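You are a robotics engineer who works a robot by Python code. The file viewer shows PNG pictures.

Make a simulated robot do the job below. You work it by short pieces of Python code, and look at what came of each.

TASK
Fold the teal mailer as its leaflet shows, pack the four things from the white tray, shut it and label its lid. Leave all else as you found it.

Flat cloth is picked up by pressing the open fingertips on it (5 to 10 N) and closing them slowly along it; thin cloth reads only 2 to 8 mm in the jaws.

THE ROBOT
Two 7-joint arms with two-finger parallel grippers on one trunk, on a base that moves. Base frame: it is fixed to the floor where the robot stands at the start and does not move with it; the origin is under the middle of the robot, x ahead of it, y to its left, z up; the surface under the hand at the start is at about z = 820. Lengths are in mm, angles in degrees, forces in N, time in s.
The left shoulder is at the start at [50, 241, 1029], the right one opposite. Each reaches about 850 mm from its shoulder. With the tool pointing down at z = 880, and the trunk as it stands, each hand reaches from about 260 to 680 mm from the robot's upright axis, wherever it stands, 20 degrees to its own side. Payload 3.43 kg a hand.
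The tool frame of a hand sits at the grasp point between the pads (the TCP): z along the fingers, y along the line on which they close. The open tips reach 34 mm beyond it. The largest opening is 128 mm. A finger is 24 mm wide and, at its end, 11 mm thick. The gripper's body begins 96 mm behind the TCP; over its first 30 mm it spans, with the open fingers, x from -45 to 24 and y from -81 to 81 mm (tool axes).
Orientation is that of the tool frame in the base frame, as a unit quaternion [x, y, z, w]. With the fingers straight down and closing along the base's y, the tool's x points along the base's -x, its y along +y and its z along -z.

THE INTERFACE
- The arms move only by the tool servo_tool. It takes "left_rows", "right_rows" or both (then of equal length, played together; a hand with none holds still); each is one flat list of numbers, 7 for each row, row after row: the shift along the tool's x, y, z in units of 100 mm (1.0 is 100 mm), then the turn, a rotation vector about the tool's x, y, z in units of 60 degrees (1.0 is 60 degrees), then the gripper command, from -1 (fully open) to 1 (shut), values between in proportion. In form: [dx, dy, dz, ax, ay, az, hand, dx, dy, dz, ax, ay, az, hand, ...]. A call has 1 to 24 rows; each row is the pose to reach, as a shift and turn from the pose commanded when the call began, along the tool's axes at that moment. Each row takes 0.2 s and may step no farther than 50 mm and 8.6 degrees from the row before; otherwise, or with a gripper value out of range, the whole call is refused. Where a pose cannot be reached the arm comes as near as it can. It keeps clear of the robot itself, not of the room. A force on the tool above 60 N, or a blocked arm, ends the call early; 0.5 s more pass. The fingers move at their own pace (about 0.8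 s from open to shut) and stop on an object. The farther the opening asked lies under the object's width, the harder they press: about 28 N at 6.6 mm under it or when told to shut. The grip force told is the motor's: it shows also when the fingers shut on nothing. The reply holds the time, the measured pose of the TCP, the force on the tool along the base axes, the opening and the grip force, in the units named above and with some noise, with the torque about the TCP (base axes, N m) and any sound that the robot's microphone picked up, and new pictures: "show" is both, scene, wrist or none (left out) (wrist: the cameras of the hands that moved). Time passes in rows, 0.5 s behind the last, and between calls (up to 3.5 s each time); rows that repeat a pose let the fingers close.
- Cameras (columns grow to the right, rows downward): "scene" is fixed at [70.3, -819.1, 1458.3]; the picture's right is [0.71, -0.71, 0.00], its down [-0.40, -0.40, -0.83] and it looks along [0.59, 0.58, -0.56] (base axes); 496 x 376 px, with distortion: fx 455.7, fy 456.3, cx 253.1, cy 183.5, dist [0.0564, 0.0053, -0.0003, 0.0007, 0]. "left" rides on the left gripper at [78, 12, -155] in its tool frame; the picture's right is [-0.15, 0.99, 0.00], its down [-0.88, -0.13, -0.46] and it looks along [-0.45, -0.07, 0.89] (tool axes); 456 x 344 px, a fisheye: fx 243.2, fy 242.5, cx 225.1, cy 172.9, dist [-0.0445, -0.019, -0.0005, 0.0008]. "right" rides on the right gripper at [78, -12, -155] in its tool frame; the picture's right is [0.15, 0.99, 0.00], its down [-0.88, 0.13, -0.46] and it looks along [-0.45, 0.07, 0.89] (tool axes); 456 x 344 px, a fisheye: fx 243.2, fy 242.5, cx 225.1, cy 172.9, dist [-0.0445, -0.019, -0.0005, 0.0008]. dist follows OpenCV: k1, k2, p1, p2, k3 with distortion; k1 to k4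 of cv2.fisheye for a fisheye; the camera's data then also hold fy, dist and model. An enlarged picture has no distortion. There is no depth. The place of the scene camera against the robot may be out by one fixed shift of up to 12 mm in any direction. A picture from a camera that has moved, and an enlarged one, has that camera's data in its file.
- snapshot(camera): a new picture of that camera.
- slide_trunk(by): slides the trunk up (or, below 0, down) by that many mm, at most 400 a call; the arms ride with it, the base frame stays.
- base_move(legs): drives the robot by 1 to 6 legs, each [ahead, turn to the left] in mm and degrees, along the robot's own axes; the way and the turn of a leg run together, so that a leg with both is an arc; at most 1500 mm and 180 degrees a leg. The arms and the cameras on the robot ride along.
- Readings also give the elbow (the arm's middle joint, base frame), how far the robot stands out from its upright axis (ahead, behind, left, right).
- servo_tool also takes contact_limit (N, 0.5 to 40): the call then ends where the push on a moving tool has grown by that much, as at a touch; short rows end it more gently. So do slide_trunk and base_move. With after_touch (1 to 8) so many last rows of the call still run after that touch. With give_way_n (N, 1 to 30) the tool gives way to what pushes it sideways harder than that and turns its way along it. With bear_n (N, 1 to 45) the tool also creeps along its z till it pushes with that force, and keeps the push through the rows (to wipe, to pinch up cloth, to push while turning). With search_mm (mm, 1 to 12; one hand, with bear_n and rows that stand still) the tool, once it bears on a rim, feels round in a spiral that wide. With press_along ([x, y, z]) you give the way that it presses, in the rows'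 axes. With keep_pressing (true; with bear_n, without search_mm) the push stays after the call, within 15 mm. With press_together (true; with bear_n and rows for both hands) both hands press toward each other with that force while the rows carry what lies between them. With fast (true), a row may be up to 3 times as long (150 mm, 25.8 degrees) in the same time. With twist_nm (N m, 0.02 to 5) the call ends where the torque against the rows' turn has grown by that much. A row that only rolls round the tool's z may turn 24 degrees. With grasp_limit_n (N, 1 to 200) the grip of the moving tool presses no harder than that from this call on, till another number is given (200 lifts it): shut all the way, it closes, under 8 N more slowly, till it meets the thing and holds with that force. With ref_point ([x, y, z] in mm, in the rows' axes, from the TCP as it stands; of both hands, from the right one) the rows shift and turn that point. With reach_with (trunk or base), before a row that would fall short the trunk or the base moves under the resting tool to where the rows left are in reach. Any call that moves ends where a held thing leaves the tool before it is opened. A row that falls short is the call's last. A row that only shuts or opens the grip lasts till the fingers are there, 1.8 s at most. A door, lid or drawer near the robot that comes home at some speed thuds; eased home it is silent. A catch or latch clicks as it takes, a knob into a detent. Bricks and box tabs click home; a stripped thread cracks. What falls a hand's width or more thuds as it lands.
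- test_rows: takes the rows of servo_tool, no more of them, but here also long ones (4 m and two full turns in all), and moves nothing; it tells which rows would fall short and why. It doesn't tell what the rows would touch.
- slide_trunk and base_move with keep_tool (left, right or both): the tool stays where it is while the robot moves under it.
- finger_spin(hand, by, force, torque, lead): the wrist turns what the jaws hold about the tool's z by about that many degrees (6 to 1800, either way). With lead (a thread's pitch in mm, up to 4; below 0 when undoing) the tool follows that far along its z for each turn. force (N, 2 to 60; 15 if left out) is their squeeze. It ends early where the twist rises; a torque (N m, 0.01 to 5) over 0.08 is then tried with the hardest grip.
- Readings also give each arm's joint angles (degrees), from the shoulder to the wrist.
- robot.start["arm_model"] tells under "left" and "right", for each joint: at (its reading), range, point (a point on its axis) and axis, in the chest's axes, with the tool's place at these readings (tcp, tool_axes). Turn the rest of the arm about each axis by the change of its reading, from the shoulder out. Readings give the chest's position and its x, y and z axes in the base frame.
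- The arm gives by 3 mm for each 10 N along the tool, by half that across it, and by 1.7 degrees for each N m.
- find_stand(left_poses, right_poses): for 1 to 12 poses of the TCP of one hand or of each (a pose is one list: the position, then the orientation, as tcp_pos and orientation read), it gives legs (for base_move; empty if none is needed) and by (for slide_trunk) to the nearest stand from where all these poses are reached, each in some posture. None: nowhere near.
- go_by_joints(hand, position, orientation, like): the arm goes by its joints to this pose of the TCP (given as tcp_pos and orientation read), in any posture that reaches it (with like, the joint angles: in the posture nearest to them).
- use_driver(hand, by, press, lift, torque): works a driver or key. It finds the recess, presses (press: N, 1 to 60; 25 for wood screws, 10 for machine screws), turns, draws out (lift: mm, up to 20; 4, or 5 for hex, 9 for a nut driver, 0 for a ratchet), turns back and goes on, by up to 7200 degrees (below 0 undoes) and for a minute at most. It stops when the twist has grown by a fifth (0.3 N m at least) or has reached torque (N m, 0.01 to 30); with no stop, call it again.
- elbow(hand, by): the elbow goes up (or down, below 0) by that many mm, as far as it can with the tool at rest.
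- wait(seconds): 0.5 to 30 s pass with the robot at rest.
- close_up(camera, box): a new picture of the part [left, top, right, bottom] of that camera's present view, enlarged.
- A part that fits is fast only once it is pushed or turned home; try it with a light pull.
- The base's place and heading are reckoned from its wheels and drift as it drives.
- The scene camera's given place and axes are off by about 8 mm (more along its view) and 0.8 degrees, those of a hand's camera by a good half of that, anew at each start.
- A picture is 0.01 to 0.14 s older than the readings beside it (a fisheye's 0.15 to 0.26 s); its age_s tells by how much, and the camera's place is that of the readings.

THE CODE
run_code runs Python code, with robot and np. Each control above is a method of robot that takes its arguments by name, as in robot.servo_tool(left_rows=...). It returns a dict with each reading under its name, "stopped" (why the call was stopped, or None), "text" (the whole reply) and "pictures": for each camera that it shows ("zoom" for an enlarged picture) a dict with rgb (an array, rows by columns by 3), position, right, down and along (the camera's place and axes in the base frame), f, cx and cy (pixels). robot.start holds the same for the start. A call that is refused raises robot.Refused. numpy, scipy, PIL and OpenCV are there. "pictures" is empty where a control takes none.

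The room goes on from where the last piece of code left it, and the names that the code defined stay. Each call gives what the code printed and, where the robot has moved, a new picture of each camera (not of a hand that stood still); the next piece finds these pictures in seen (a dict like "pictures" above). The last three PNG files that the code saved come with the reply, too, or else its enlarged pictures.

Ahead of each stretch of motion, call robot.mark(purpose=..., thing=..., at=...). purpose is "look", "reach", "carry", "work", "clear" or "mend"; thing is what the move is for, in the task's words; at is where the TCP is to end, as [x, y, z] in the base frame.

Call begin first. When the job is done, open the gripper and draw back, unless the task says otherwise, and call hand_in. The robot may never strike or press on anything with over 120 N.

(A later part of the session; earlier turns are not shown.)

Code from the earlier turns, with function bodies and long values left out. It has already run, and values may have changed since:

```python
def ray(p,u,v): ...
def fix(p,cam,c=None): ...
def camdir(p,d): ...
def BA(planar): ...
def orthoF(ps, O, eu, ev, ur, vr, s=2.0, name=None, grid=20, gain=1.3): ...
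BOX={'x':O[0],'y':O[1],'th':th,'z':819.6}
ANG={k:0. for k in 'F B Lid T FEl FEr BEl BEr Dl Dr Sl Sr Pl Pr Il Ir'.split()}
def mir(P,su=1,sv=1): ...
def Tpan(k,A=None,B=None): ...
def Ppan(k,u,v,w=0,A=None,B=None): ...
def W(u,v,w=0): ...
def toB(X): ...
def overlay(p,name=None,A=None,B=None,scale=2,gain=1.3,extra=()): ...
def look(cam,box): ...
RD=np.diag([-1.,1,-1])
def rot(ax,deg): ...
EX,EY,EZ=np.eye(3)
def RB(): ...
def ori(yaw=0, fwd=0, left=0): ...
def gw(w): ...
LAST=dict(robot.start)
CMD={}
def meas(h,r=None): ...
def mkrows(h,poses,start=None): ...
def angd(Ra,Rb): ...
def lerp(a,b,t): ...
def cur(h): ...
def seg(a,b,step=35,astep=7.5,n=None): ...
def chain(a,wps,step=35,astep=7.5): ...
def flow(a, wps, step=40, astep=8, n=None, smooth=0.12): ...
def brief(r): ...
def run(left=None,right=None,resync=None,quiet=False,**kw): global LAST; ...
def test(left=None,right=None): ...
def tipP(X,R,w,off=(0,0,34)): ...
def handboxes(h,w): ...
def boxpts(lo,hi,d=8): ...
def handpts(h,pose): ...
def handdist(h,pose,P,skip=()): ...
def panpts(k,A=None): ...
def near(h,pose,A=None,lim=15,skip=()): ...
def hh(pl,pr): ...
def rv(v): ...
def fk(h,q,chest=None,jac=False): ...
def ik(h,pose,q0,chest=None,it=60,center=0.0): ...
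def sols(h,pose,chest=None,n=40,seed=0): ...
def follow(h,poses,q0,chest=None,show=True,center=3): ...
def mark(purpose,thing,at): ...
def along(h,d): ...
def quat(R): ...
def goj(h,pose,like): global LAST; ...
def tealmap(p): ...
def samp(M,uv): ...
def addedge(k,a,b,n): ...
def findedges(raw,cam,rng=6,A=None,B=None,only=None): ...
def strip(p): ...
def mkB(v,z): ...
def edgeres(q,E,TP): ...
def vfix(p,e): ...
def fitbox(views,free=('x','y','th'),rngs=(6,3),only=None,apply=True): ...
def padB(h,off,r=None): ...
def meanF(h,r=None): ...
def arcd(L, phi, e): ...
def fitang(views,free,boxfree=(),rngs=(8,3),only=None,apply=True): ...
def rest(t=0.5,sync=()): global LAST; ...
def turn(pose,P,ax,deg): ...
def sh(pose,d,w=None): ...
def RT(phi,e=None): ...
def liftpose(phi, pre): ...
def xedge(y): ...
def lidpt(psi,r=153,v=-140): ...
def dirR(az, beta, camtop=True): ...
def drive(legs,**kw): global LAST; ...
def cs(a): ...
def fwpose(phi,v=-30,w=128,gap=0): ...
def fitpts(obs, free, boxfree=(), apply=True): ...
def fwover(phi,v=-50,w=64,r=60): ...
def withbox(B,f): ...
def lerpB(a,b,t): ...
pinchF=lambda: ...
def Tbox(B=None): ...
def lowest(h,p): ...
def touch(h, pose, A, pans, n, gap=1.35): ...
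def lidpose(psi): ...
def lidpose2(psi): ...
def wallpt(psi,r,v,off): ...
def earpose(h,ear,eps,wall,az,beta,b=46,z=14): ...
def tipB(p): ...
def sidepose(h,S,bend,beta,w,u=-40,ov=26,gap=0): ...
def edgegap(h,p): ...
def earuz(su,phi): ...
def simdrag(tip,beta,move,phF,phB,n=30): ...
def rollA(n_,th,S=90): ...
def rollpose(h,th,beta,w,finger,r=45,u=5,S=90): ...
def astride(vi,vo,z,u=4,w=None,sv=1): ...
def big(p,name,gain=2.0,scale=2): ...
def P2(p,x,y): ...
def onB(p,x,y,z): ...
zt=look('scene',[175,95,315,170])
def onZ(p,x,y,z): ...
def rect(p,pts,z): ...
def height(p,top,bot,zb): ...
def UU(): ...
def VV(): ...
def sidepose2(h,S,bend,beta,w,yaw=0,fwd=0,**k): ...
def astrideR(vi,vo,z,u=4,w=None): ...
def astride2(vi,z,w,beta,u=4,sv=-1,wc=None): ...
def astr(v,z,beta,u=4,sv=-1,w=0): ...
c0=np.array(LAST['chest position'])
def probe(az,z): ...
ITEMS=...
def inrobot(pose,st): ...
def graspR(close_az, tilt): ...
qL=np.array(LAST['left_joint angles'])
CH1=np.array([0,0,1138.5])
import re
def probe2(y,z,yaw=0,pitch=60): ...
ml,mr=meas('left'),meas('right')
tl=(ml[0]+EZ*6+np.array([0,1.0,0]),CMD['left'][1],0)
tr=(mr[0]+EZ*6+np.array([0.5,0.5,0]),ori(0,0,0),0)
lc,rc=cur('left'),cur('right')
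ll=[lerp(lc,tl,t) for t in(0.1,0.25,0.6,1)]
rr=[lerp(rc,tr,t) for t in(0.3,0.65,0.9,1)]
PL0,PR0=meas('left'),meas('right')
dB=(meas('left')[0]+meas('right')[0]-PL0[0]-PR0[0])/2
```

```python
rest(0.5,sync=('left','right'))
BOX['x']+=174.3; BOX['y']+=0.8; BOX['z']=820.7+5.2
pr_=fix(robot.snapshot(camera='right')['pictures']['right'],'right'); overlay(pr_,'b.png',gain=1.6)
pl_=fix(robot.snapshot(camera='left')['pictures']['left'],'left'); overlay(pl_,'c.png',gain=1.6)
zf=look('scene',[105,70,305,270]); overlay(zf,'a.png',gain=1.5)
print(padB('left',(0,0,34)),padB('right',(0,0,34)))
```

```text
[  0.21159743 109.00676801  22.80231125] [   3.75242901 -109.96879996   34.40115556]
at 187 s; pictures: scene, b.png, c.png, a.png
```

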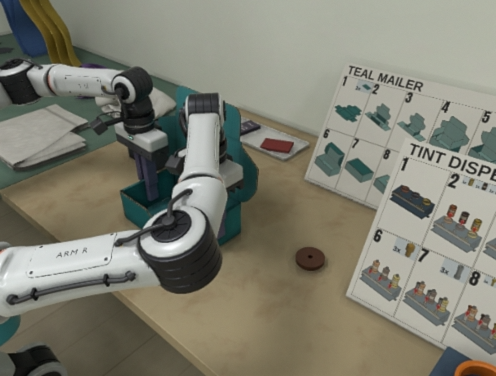

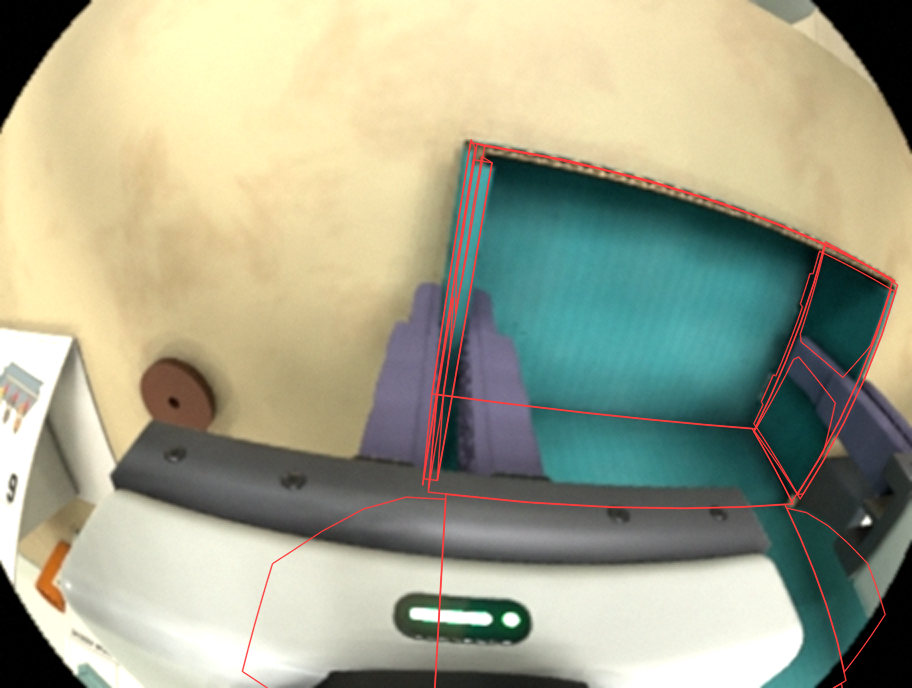

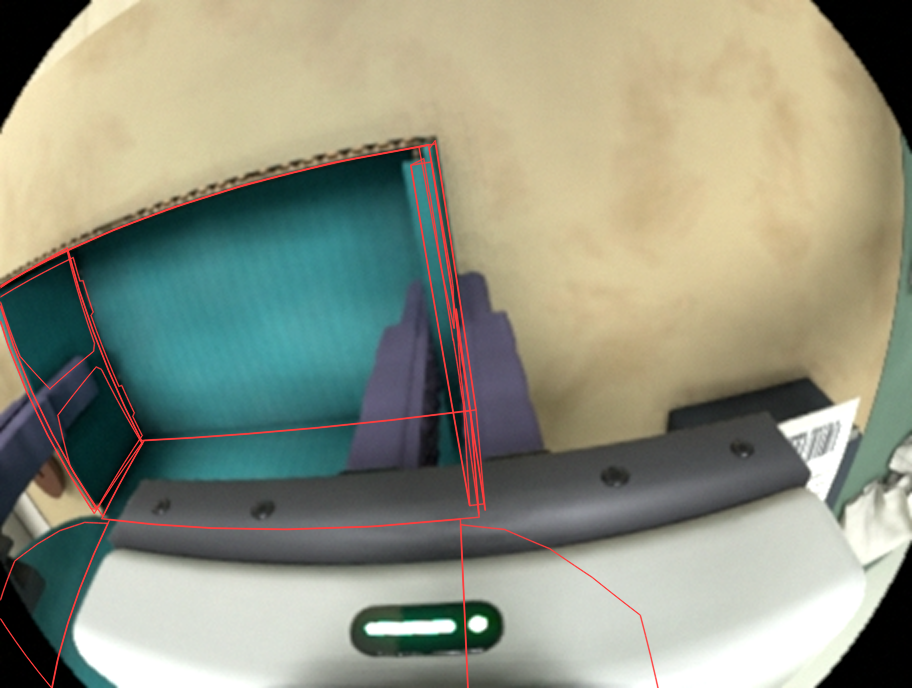

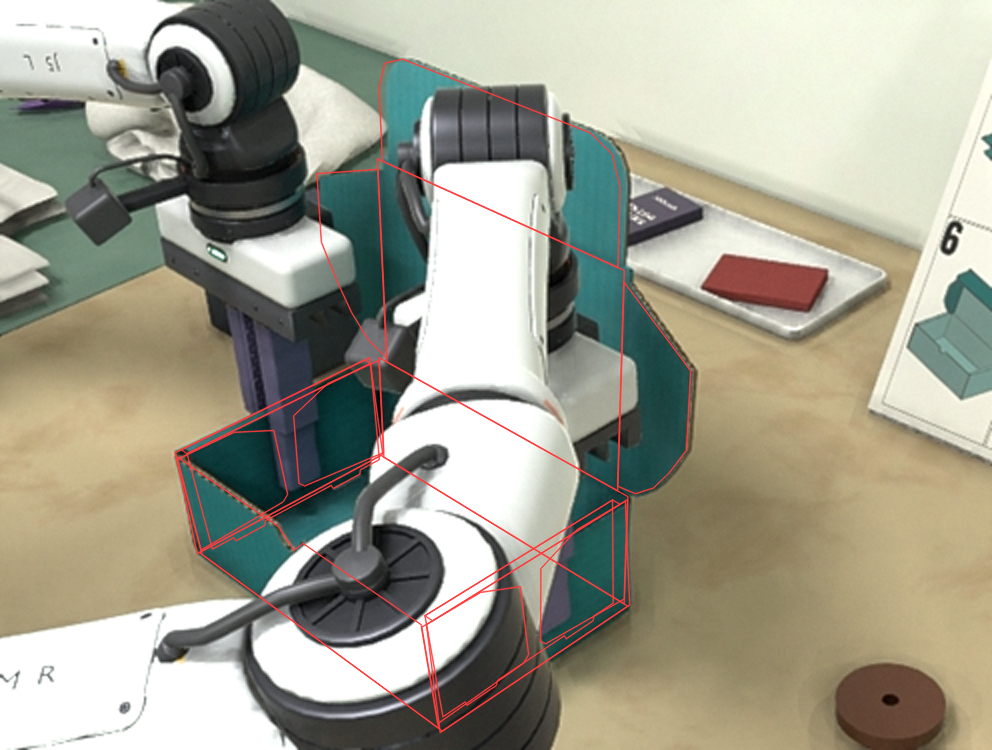

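```python
BOX['z']=820.7
def flappose(h,o,npad,w,B,a=62,beta=58,wc=None):
    sv=1 if h=='left' else -1; A=dict(ANG,B=B,Lid=0); R=dirR(-90*sv,beta,True)
    X=Ppan('Lid',142+a,sv*(102+o),npad,A)
    return tipP(X,R,w if wc is None else wc,(12,sv*w/2,34)),A
def flapplan(h,start=0,beta=58):
    out=[]; D='Dl' if h=='left' else 'Dr'
    for d,r_,B,w in((0,55,87,54),(4,55,90.5,54),(16,55,90.5,54),(30,55,90.5,54),(45,54,90,54),(60,53,89,54),(75,53,88,54),(90,54,87,54),(106,44,87,54),(121,44,87.5,48),(136,44,88,39),(150,44,88,28),(162,44,88,17.5),(169,44,88,11)):
        if d<start: continue
        c,s=np.cos(np.radians(d)),np.sin(np.radians(d))
        p,A=flappose(h,r_*c+1.35*s,r_*s-1.35*c-(11 if d<=90 else 0),w,B,beta=beta); A[D]=d; out.append((p,A))
    return out
fp=flapplan('left')
lc=cur('left'); rc=cur('right')
l1=sh(lc,-EZ*5.0); l2=sh(l1,EZ*0,w=34)
st,A0=flappose('left',60,-20,54,85)
st0,_=flappose('left',82,-18,54,85,a=70)
vA=tipP(W(2,112,100),ori(8,0,2),40)
vB=tipP(W(45,195,135),lerp(vA,st0,0.62)[1],54)
app=[l1,l2,sh(l2,EZ*12)]+flow(sh(l2,EZ*12),[vA,vB,st0,st],step=42,astep=8.2)
print(len(app))
for p in app: print(tipB(p),round(p[2]),near('left',p,dict(ANG,B=85),lim=10))
for p,A in fp: print(round(A['Dl']),tipB(p),round(p[2]),near('left',p,A,lim=10),hh(p,rc)[0])
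rdown=sh(rc,-EZ*13)
test(left=app,right=[sh(rc,-EZ*5),sh(rc,-EZ*9)]+[rdown]*(len(app)-2))
res=follow('left',[app[5],app[10],app[-1],fp[7][0],fp[-1][0]],LAST['left_joint angles'],chest=np.array(LAST['chest position']))
```

```text
20
[  0. 109.  23.] 0 {'FEl': (-2.3, 'fing'), 'BEl': (-2.4, 'fing'), 'Sl': (-4.3, 'fing'), 'Pl': (-4.3, 'fing'), 'Il': (-2.0, 'fing')}
[  0. 109.  23.] 34 {}
[  0. 109.  35.] 34 {}
[  1. 110.  57.] 36 {}
[  3. 113.  88.] 39 {}
[  5. 120. 103.] 41 {}
[ 10. 130. 107.] 43 {'T': (1.1, 'body')}
[ 14. 140. 110.] 45 {'T': (9.0, 'body')}
[ 19. 150. 114.] 46 {}
[ 24. 160. 119.] 48 {}
[ 30. 170. 123.] 50 {'Dl': (9.9, 'fing')}
[ 36. 180. 128.] 51 {}
[ 42. 189. 132.] 53 {'Dl': (9.3, 'fing')}
[ 53. 194. 134.] 54 {'Dl': (4.5, 'fing')}
[ 68. 193. 134.] 54 {}
[ 83. 192. 133.] 54 {}
[ 99. 191. 132.] 54 {}
[115. 190. 131.] 54 {}
[126. 182. 128.] 54 {}
[128. 168. 123.] 54 {'Dl': (7.5, 'fing')}
0 [115. 163. 124.] 54 {'Dl': (1.2, 'fing')} 190.4
4 [103. 163. 125.] 54 {'Dl': (1.6, 'fing')} 188.8
16 [ 92. 162. 125.] 54 {'Dl': (1.6, 'fing')} 186.4
30 [ 79. 157. 125.] 54 {'Dl': (1.6, 'fing')} 181.5
45 [ 70. 147. 125.] 54 {'Dl': (1.9, 'fing')} 172.5
60 [ 64. 136. 125.] 54 {'Dl': (2.6, 'fing')} 161.1
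75 [ 61. 123. 126.] 54 {'Dl': (2.5, 'fing')} 148.6
90 [ 60. 110. 127.] 54 {'Dl': (1.7, 'fing')} 135.1
106 [ 60.  98. 127.] 54 {'Dl': (1.9, 'fing')} 123.3
121 [ 61.  87. 126.] 48 {'Lid': (9.0, 'fing'), 'Dl': (2.0, 'fing')} 113.2
136 [ 62.  78. 126.] 39 {'Lid': (6.8, 'fing'), 'Dl': (2.0, 'fing')} 104.6
150 [ 65.  71. 126.] 28 {'Lid': (4.0, 'fing'), 'Dl': (2.0, 'fing')} 98.3
162 [ 68.  67. 125.] 18 {'Lid': (1.8, 'fing'), 'Dl': (1.8, 'fing')} 94.7
169 [ 69.  65. 125.] 11 {'Lid': (0.4, 'fing'), 'Dl': (0.3, 'fing')} 93.5
every row is in reach
[491 -13 957] [ 111    8  -90   71  -68   96 -100] err 0.0/0.0 elbow [ 355.  266. 1137.]
[518  49 974] [107  24 -90  70 -53  89 -88] err 0.0/0.0 elbow [ 343.  352. 1115.]
[609  66 961] [ 92  34 -83  64 -42  68 -64] err 0.0/0.0 elbow [ 334.  397. 1042.]
[544   5 966] [ 93  37 -83  85 -47  55 -50] err 0.0/0.0 elbow [ 324.  413. 1045.]
[555 -39 964] [ 93  30 -83  80 -50  54 -48] err 0.0/0.0 elbow [ 344.  378. 1045.]
at 187 s; pictures: scene
```

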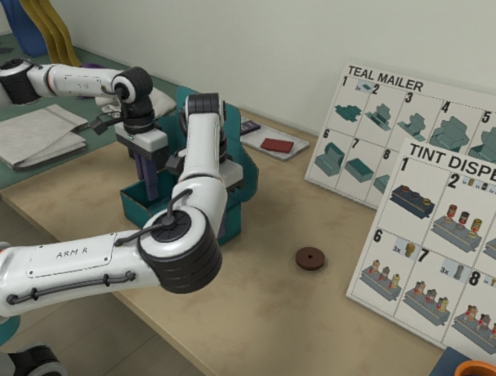

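```python
vA=tipP(W(-4,114,100),ori(5,0,4),40)
vA2=tipP(W(0,165,112),lerp(vA,st0,0.33)[1],48)
vB=tipP(W(42,207,135),lerp(vA,st0,0.72)[1],54)
st0,_=flappose('left',90,-18,54,85,a=70)
app=[l1,l2,sh(l2,EZ*12)]+flow(sh(l2,EZ*12),[vA,vA2,vB,st0,st],step=44,astep=8.4)
print(len(app))
bad=[(tipB(p),near('left',p,dict(ANG,B=85),lim=10)) for p in app[2:] if near('left',p,dict(ANG,B=85),lim=10)]; print(bad)
rr=[sh(rc,-EZ*5),sh(rc,-EZ*9)]+[rdown]*(len(app)-2)
t_=test(left=app,right=rr)
if 'every row' in t_['text'] and all(min(v[0] for v in b[1].values())>6 for b in bad):
    mark('reach','teal mailer: left dust flap',app[-1][0])
    r=run(left=app,right=rr)
    rest(0.5)
    pl_=fix(robot.snapshot(camera='left')['pictures']['left'],'left'); overlay(pl_,'c.png',gain=1.4)
    zf=look('scene',[105,70,305,270]); overlay(zf,'a.png',gain=1.5)
    print(meanF('left'),meanF('right'))
```

```text
20
[(array([128., 168., 123.]), {'Dl': (7.5, 'fing')})]
every row is in reach
left err [-1.6  2.5  1.1] 0.29
right err [0.7 1.  6.7] 0.82
l tcp [607.2  68.4 962.4] tipB [126.1 171.  123.6] F [-0.4, -0.6, 0.2] M [-0.03, -0.02, 0.01] w 54.0 0.1 J [86, 32, -69, 64, -53, 73, -60]
r tcp [ 497.6 -244.6  888. ] tipB [   5.  -108.9   33.3] F [-3.4, -2.7, 12.5] M [-0.02, -0.59, -0.09] w 8.5 23.2 J [104, 47, -92, 96, -81, 97, -133]
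left joints allow a turn about the tool's z of: [120.0, -260.0]|right joints allow a turn about the tool's z of: [310.0, -40.0]|chest position: [15.6, 1.2, 1028.8]|stops so far: 1, the hardest at 62 N | stopped: None
[ 0.03625034 -0.35169008  0.17      ] [-2.52412429 -1.33213985 13.11      ]
at 192 s; pictures: scene, right, left, c.png, a.png
```

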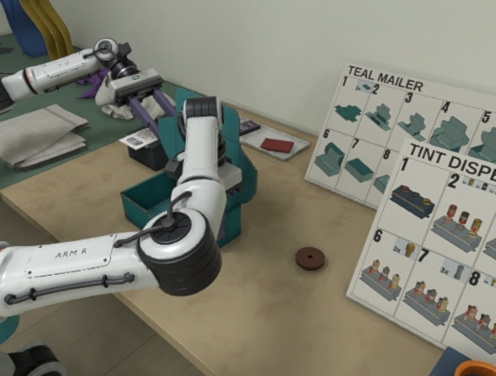

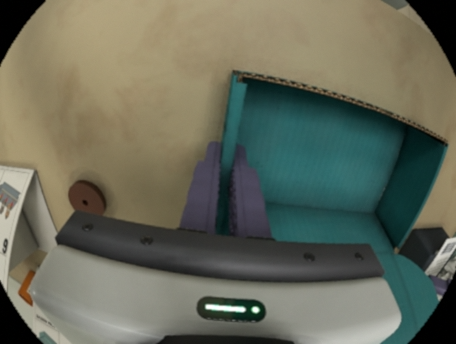

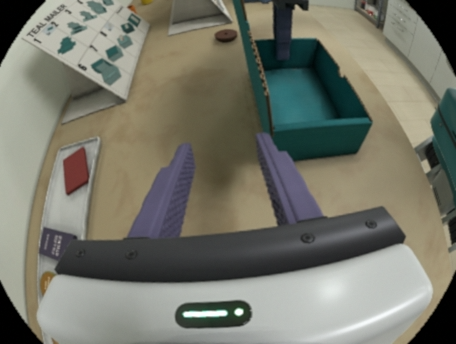

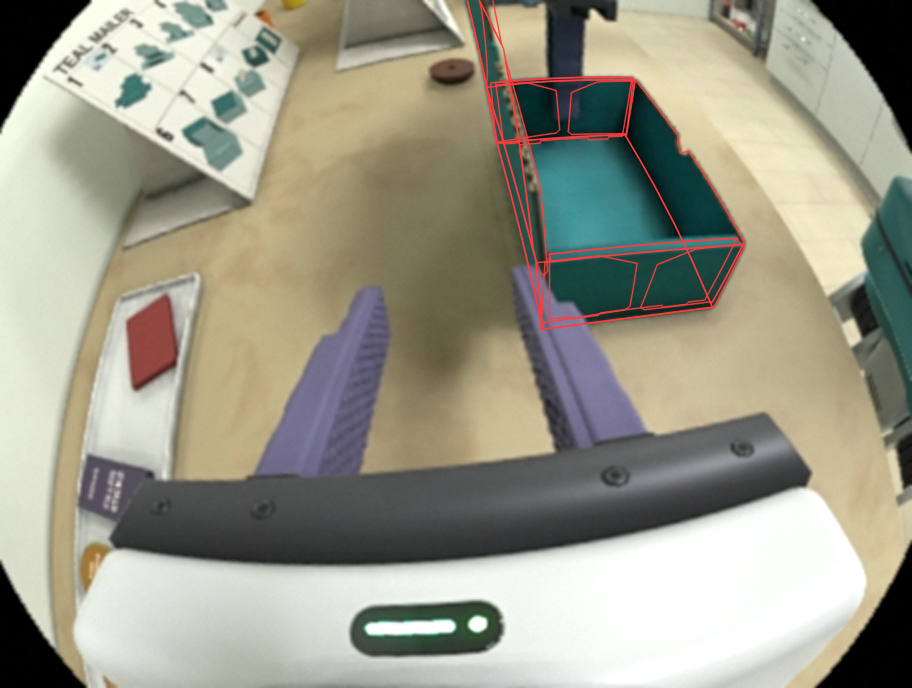

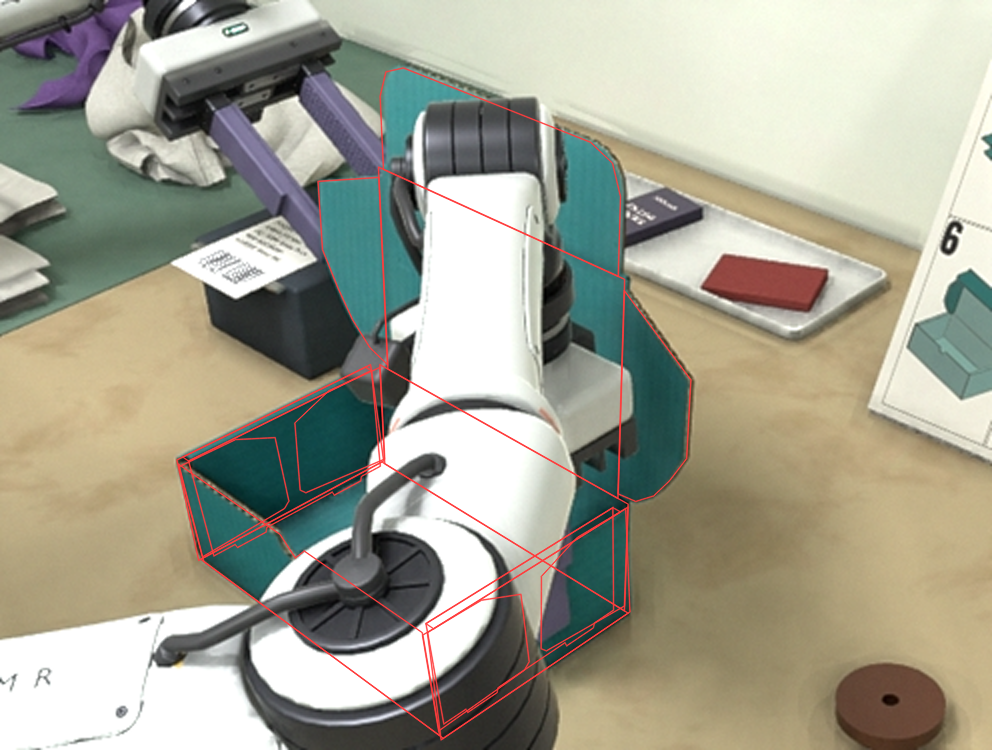

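```python
CMD['left']=meas('left')
zr=look('left',[25,125,125,285]); big(zr,'a.png',1.1)
zb=look('left',[380,60,456,260]); big(zb,'b.png',1.3)
zlab=look('scene',[110,118,190,178]); big(zlab,'c.png',1.1)
```

```text
at 192 s; pictures: a.png, b.png, c.png
```

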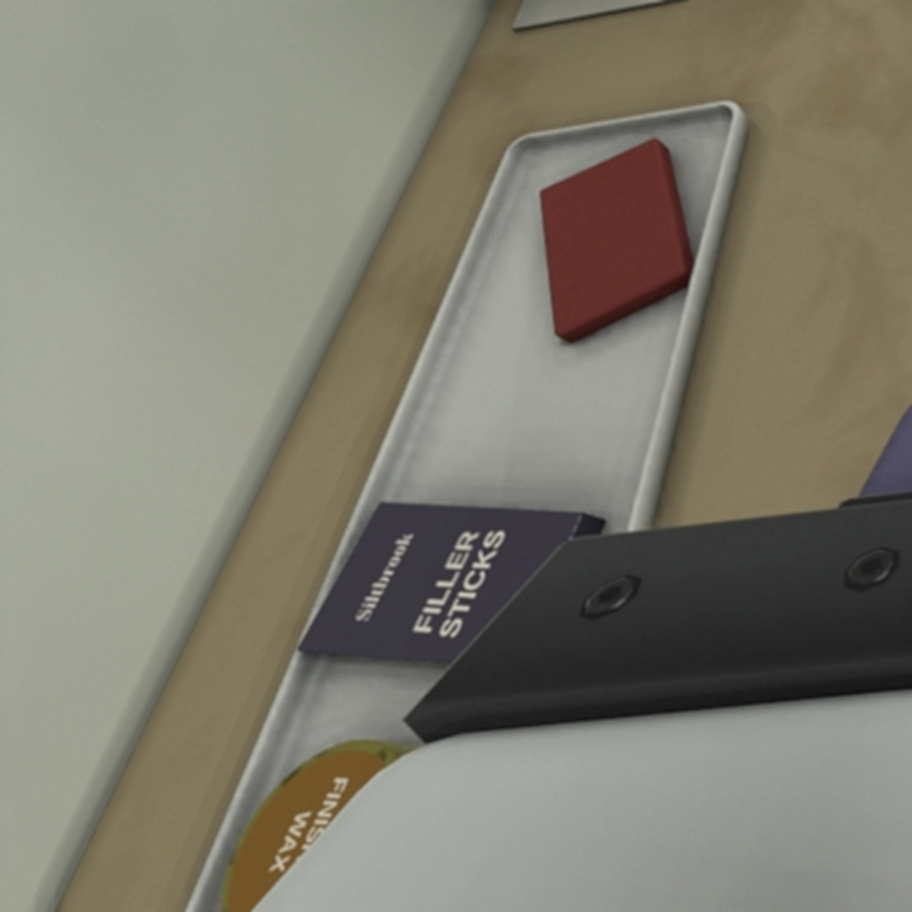

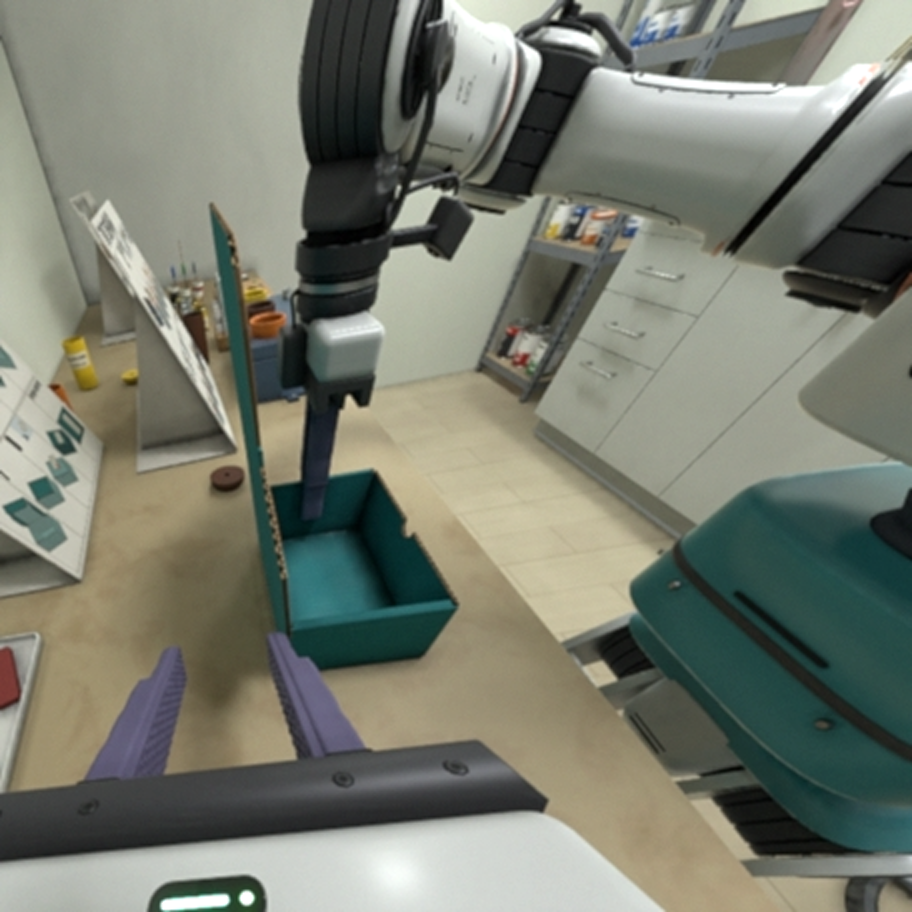

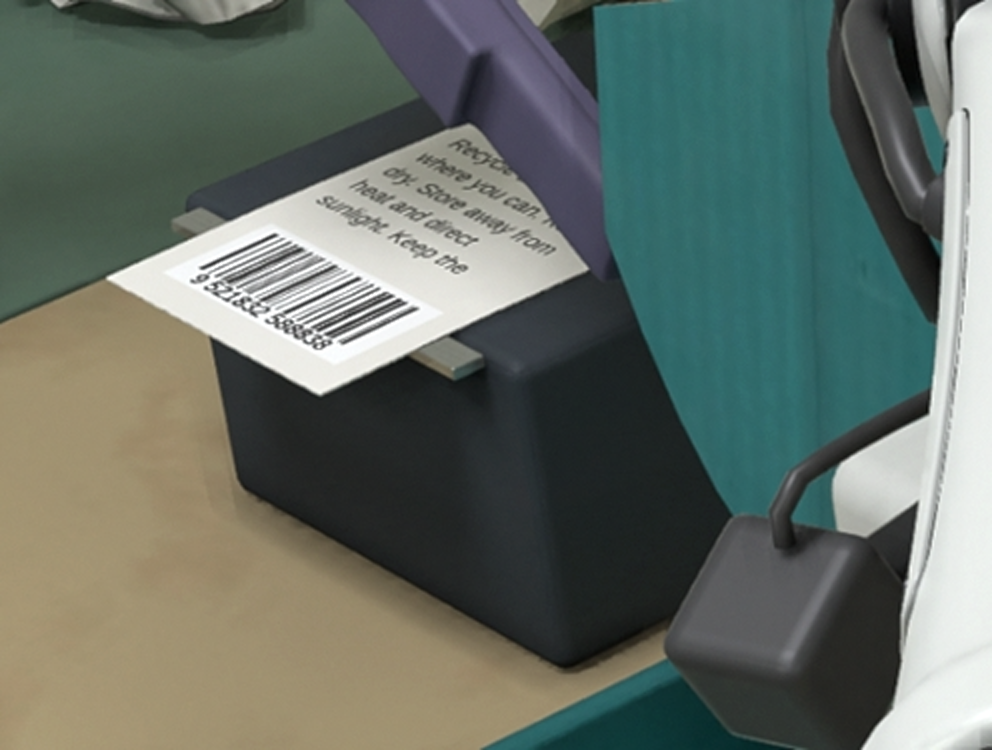

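```python
def tri2(p,a,q,b):
    o1,d1=p['position'],ray(p,*P2(p,*a)); o2,d2=q['position'],ray(q,*P2(q,*b))
    t=np.linalg.lstsq(np.c_[d1,-d2],np.asarray(o2)-o1,rcond=None)[0]; X1=o1+d1*t[0]; X2=o2+d2*t[1]
    return ((X1+X2)/2).round(1),round(float(np.linalg.norm(X1-X2)),1)
for a,b in(((557,333),(642,413)),((541,190),(841,440)),((657,139),(806,508)),((684,272),(603,468)),((380,503),(605,324)),((300,648),(537,287)),((584,513),(445,383))): print(tri2(zr,a,zt,b))
rows=[p for p,A in fp]; rows+=[rows[-1]]*2
test(left=rows)
mark('work','teal mailer: left dust flap, folded in',rows[-1][0])
r=run(left=rows,grasp_limit_n=6)
print(meanF('left'),meanF('right'))
pl_=fix(robot.snapshot(camera='left')['pictures']['left'],'left'); overlay(pl_,'c.png',A=fp[-1][1],gain=1.4)
zf=look('scene',[105,70,305,270]); overlay(zf,'a.png',A=fp[-1][1],gain=1.5)
```

```text
(array([894.9,   3.1, 832.8]), 0.2)
(array([932.5, -71.3, 833. ]), 1.6)
(array([885.5, -95.2, 830.9]), 0.6)
(array([848.4, -19.9, 833.6]), 2.5)
(array([938.1,  67.9, 834.7]), 1.0)
(array([943.9, 115.9, 834. ]), 1.0)
(array([854. ,  77.5, 834.8]), 0.6)
every row is in reach
left err [ 0.5 -1.7  0.7] 0.38
l tcp [555.2 -40.9 964.5] tipB [ 70.   63.7 125.9] F [-0.4, -0.3, -0.1] M [0.0, 0.04, -0.06] w 26.8 1.7 J [86, 28, -73, 80, -59, 58, -43]
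r tcp [ 497.1 -244.6  887.7] tipB [   4.5 -108.9   33. ] F [-1.3, -0.4, 14.5] M [0.04, -0.11, -0.02] w 8.5 22.9 J [104, 47, -92, 96, -80, 96, -133]
left joints allow a turn about the tool's z of: [130.0, -270.0]|chest position: [15.7, 1.2, 1029.1]|stops so far: 1, the hardest at 62 N | stopped: None
[-0.79840919  0.31151687  0.29      ] [-0.99491774 -0.36130137 13.01      ]
at 196 s; pictures: scene, left, c.png, a.png
```

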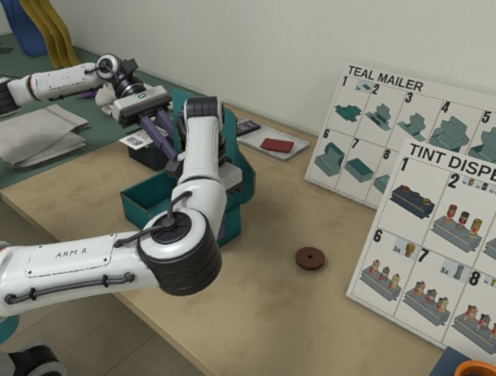

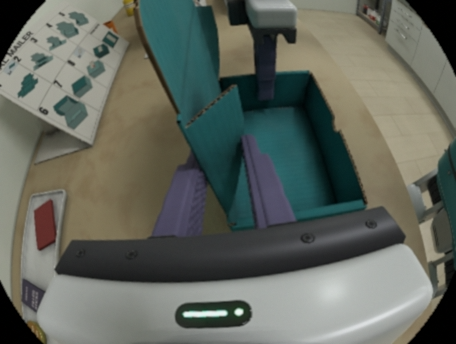

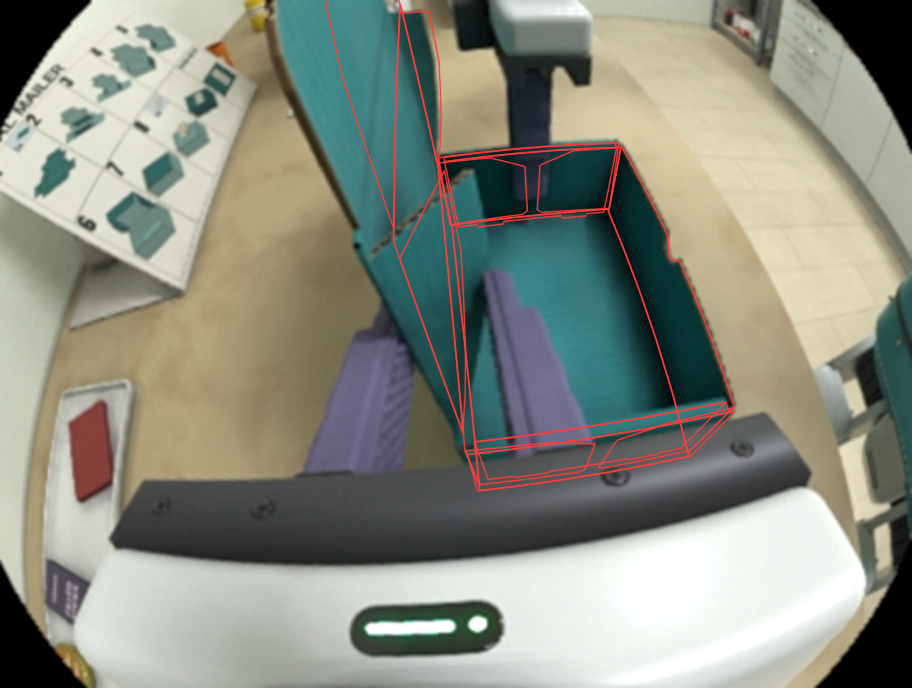

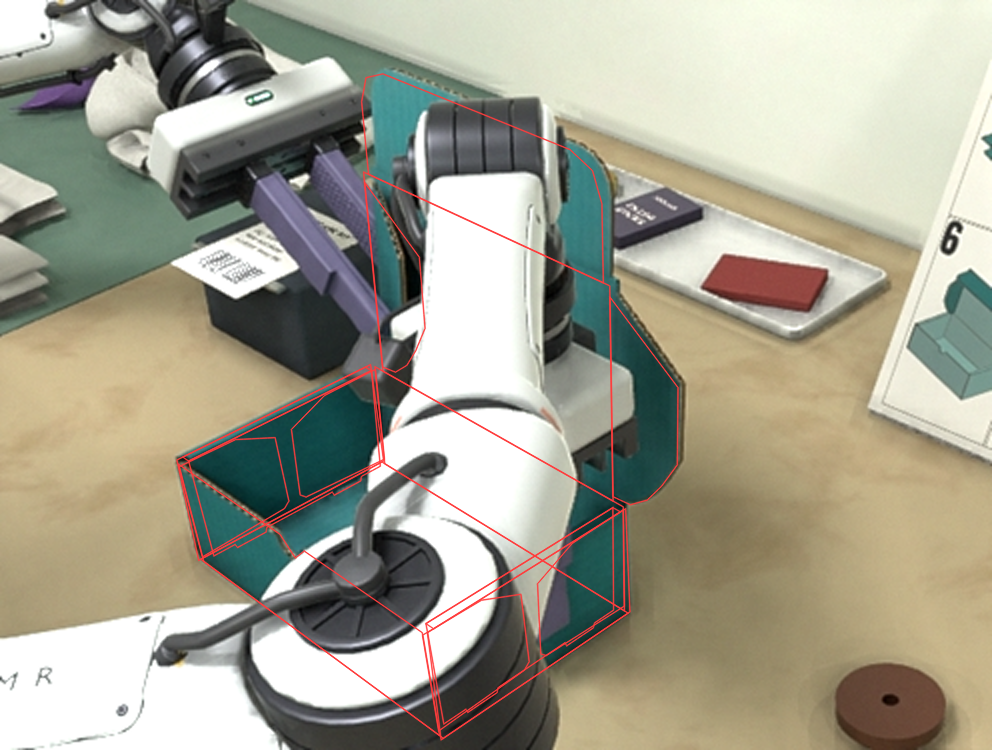

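```python
r=rest(1.0); brief(r)
pl_=fix(robot.snapshot(camera='left')['pictures']['left'],'left'); overlay(pl_,'c.png',A=fp[-1][1],gain=1.4)
```

```text
l tcp [555.6 -40.8 964.7] tipB [ 70.3  63.7 126.2] F [0.9, 1.3, 0.7] M [-0.02, 0.03, -0.03] w 14.2 2.2 J [86, 28, -73, 80, -59, 58, -44]
r tcp [ 497.1 -244.7  887.6] tipB [   4.3 -109.    32.9] F [-1.9, -0.4, 11.3] M [-0.03, -0.45, 0.0] w 8.5 23.5 J [104, 47, -92, 96, -80, 97, -133]
chest position: [15.8, 1.3, 1029.1]|stops so far: 1, the hardest at 62 N | stopped: None
at 197 s; pictures: scene, left, c.png
```

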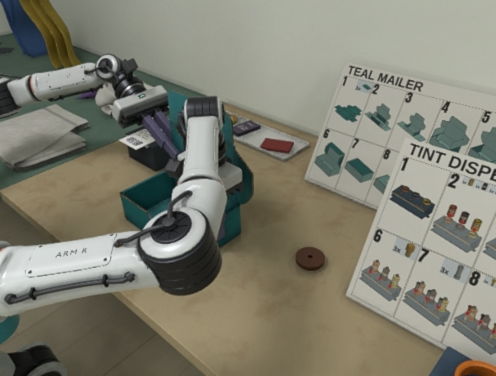

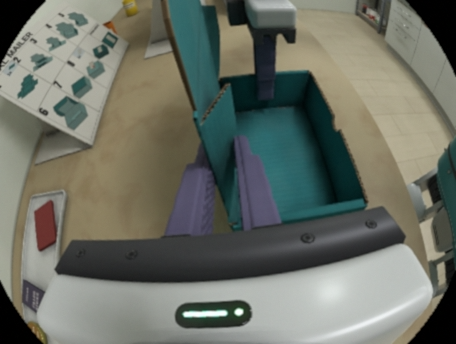

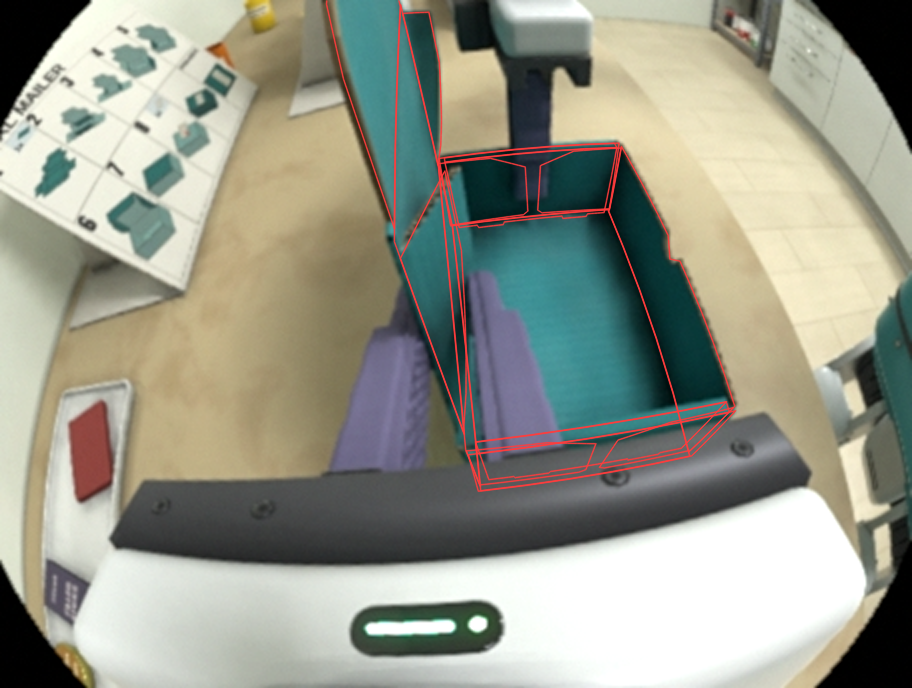

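```python
pe=fp[-1][0]
sq=[(pe[0],pe[1],7)]*3
o1=flappose('left',-42,20,28,87.5)[0]; o2=flappose('left',-32,38,48,87)[0]; o3=flappose('left',-10,46,56,86)[0]; o4=flappose('left',22,46,58,86,a=72)[0]
park=tipP(np.array([610,110,1010.]),rot(EZ,35)@rot(EX,-12)@RD,62)
out=[o1,o2,o3,o4]+flow(o4,[park],step=44,astep=8.4)
rows=sq+out
print(len(rows),[near('left',p,dict(ANG,B=86,Dl=88),lim=8) for p in out[3:]])
t_=test(left=rows)
if 'every row' in t_['text']:
    mark('work','teal mailer: left dust flap, creased',pe[0]); r=run(left=sq,grasp_limit_n=9)
    mark('clear','teal mailer: left dust flap',park[0]); r=run(left=out,grasp_limit_n=200)
    rest(0.5); ANG.update(Dl=88,B=84.5)
    pl_=fix(robot.snapshot(camera='left')['pictures']['left'],'left'); overlay(pl_,'c.png',gain=1.4)
    pr_=fix(robot.snapshot(camera='right')['pictures']['right'],'right'); overlay(pr_,'b.png',gain=1.6)
    zf=look('scene',[105,70,305,270]); overlay(zf,'a.png',gain=1.5)
```

```text
19 [{}, {}, {}, {}, {}, {}, {}, {}, {}, {}, {}, {}, {}]
every row is in reach
left err [ 0.9 -1.2  1.1] 0.38
l tcp [555.6 -40.4 964.9] tipB [ 70.3  64.1 126.3] F [-0.5, 1.3, 0.9] M [-0.16, -0.03, -0.08] w 8.2 15.7 J [86, 28, -73, 80, -59, 59, -44]
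r tcp [ 497.1 -244.7  887.6] tipB [   4.3 -109.1   32.9] F [0.8, -1.2, 14.0] M [-0.11, 0.5, 0.18] w 8.5 23.8 J [104, 47, -92, 96, -80, 97, -134]
left joints allow a turn about the tool's z of: [130.0, -270.0]|chest position: [15.8, 1.3, 1029.1]|stops so far: 1, the hardest at 62 N | stopped: None
left err [-0.6 -1.1  1.7] 0.28
l tcp [ 605.3  114.7 1045. ] tipB [130.  240.1 191.1] F [0.3, -0.4, 0.2] M [-0.03, 0.02, -0.01] w 61.9 0.0 J [112, 14, -82, 47, -78, 103, -107]
r tcp [ 497.2 -244.8  887.6] tipB [   4.4 -109.1   32.9] F [-1.3, -1.4, 12.4] M [0.02, -0.28, 0.06] w 8.5 22.7 J [104, 47, -92, 96, -80, 97, -134]
left joints allow a turn about the tool's z of: [60.0, -280.0]|chest position: [15.8, 1.2, 1028.6]|stops so far: 1, the hardest at 62 N | stopped: None
at 203 s; pictures: scene, left, c.png, b.png, a.png
```

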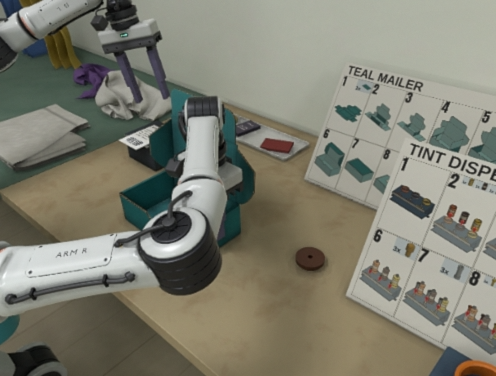

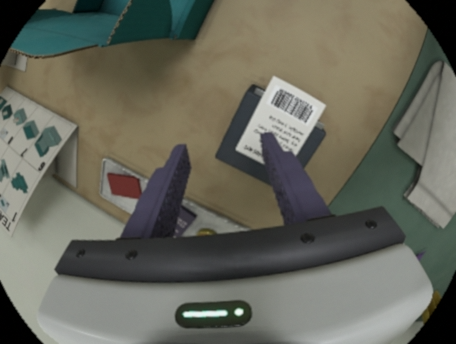

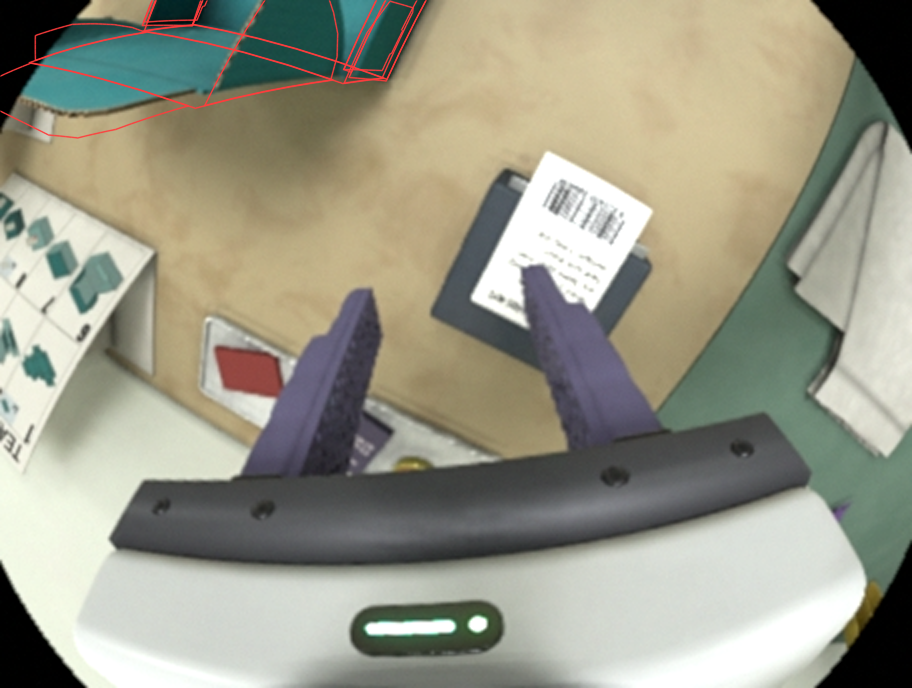

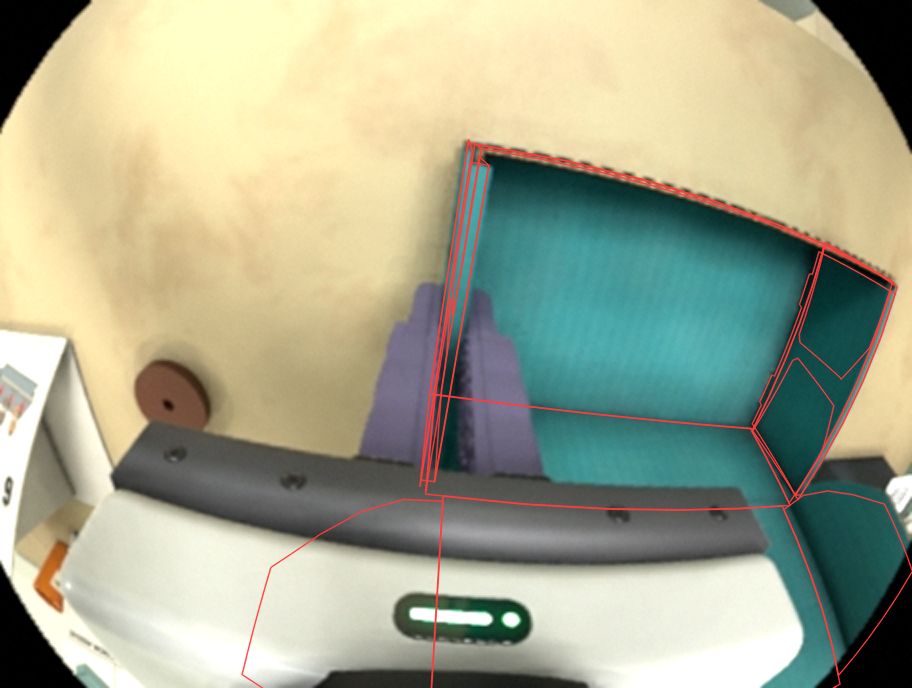

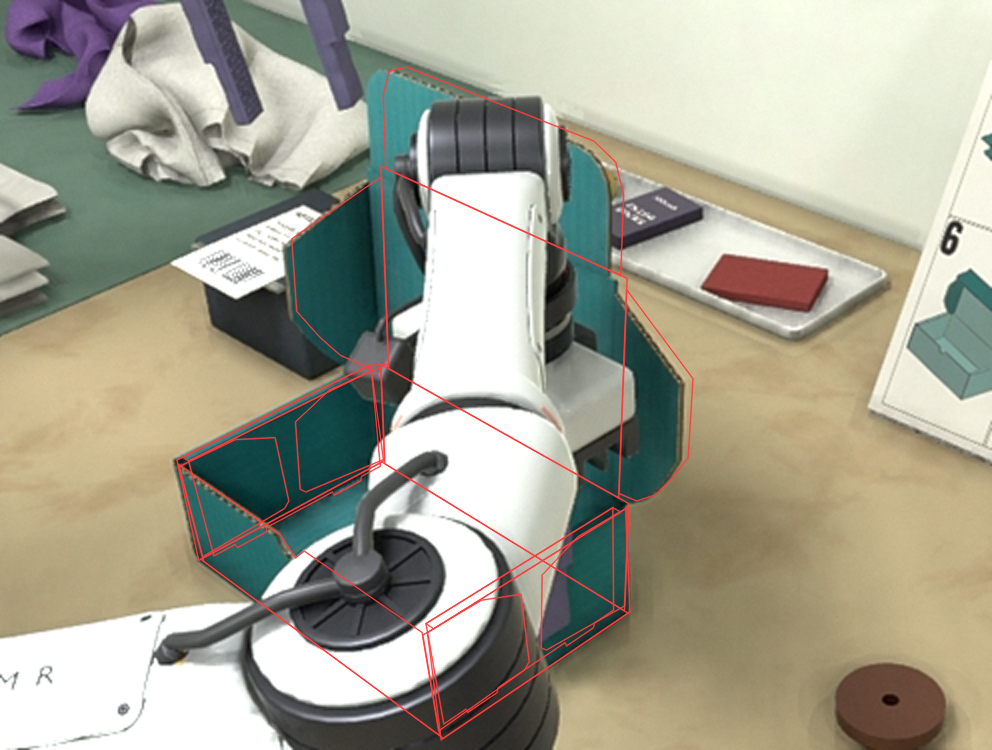

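```python
fitpts([(zf,'Dl',247.5,165.5,284,247),(zf,'Dl',201.5,165.5,288,311),(zf,'Dr',247.5,-165.5,682,384),(zf,'Dr',201.5,-165.5,681,459),(zf,'Lid',276.5,-102,614,281),(pl_,'Lid',276.5,102,200,92),(zf,'F',-141.7,110,177,462),(pr_,'F',-141.7,-110,483,151),(pr_,'F',-141.7,110,893,280)],['B','Dl','Dr','F'],['x','y','th'])
zl2=look('left',[205,60,345,200]); big(zl2,'a.png',0.9)
zlab=look('scene',[110,118,190,178]); big(zlab,'b.png',1.1)
st=(70,-17,-35); CH1=np.array([0,0,1128.5])
ITEMS['red'].update(c=(890.3,-45.8),az=-63.5); ITEMS['filler'].update(c=(899,96.5))
for k,caz in(('tan',-73.5),('tin',-78),('filler',-94),('red',-63.5)):
    for tilt in range(0,50,2):
        p=tipP(np.r_[ITEMS[k]['c'],824+12*np.sin(np.radians(tilt))],graspR(caz,tilt),0)
        q,e,pt=ik('left',inrobot(p,st),qL,CH1,80,center=3)
        if e<1 and q[3]>22: break
    print(k,tilt,np.round(q).astype(int).tolist())
```

```text
{'B': 87.7, 'Dl': 86.1, 'Dr': 13.9, 'F': 84.5} {'x': 493.37, 'y': -135.14, 'th': 2.35} res [2.2 2.8 0.8 0.3 1.  0.6 1.  0.6 1.5]
tan 10 [86, 57, -94, 26, -88, 76, -159]
tin 10 [86, 47, -93, 23, -90, 76, -156]
filler 10 [86, 41, -92, 22, -90, 76, -167]
red 22 [87, 24, -99, 26, -102, 74, -113]
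at 203 s; pictures: a.png, b.png
```

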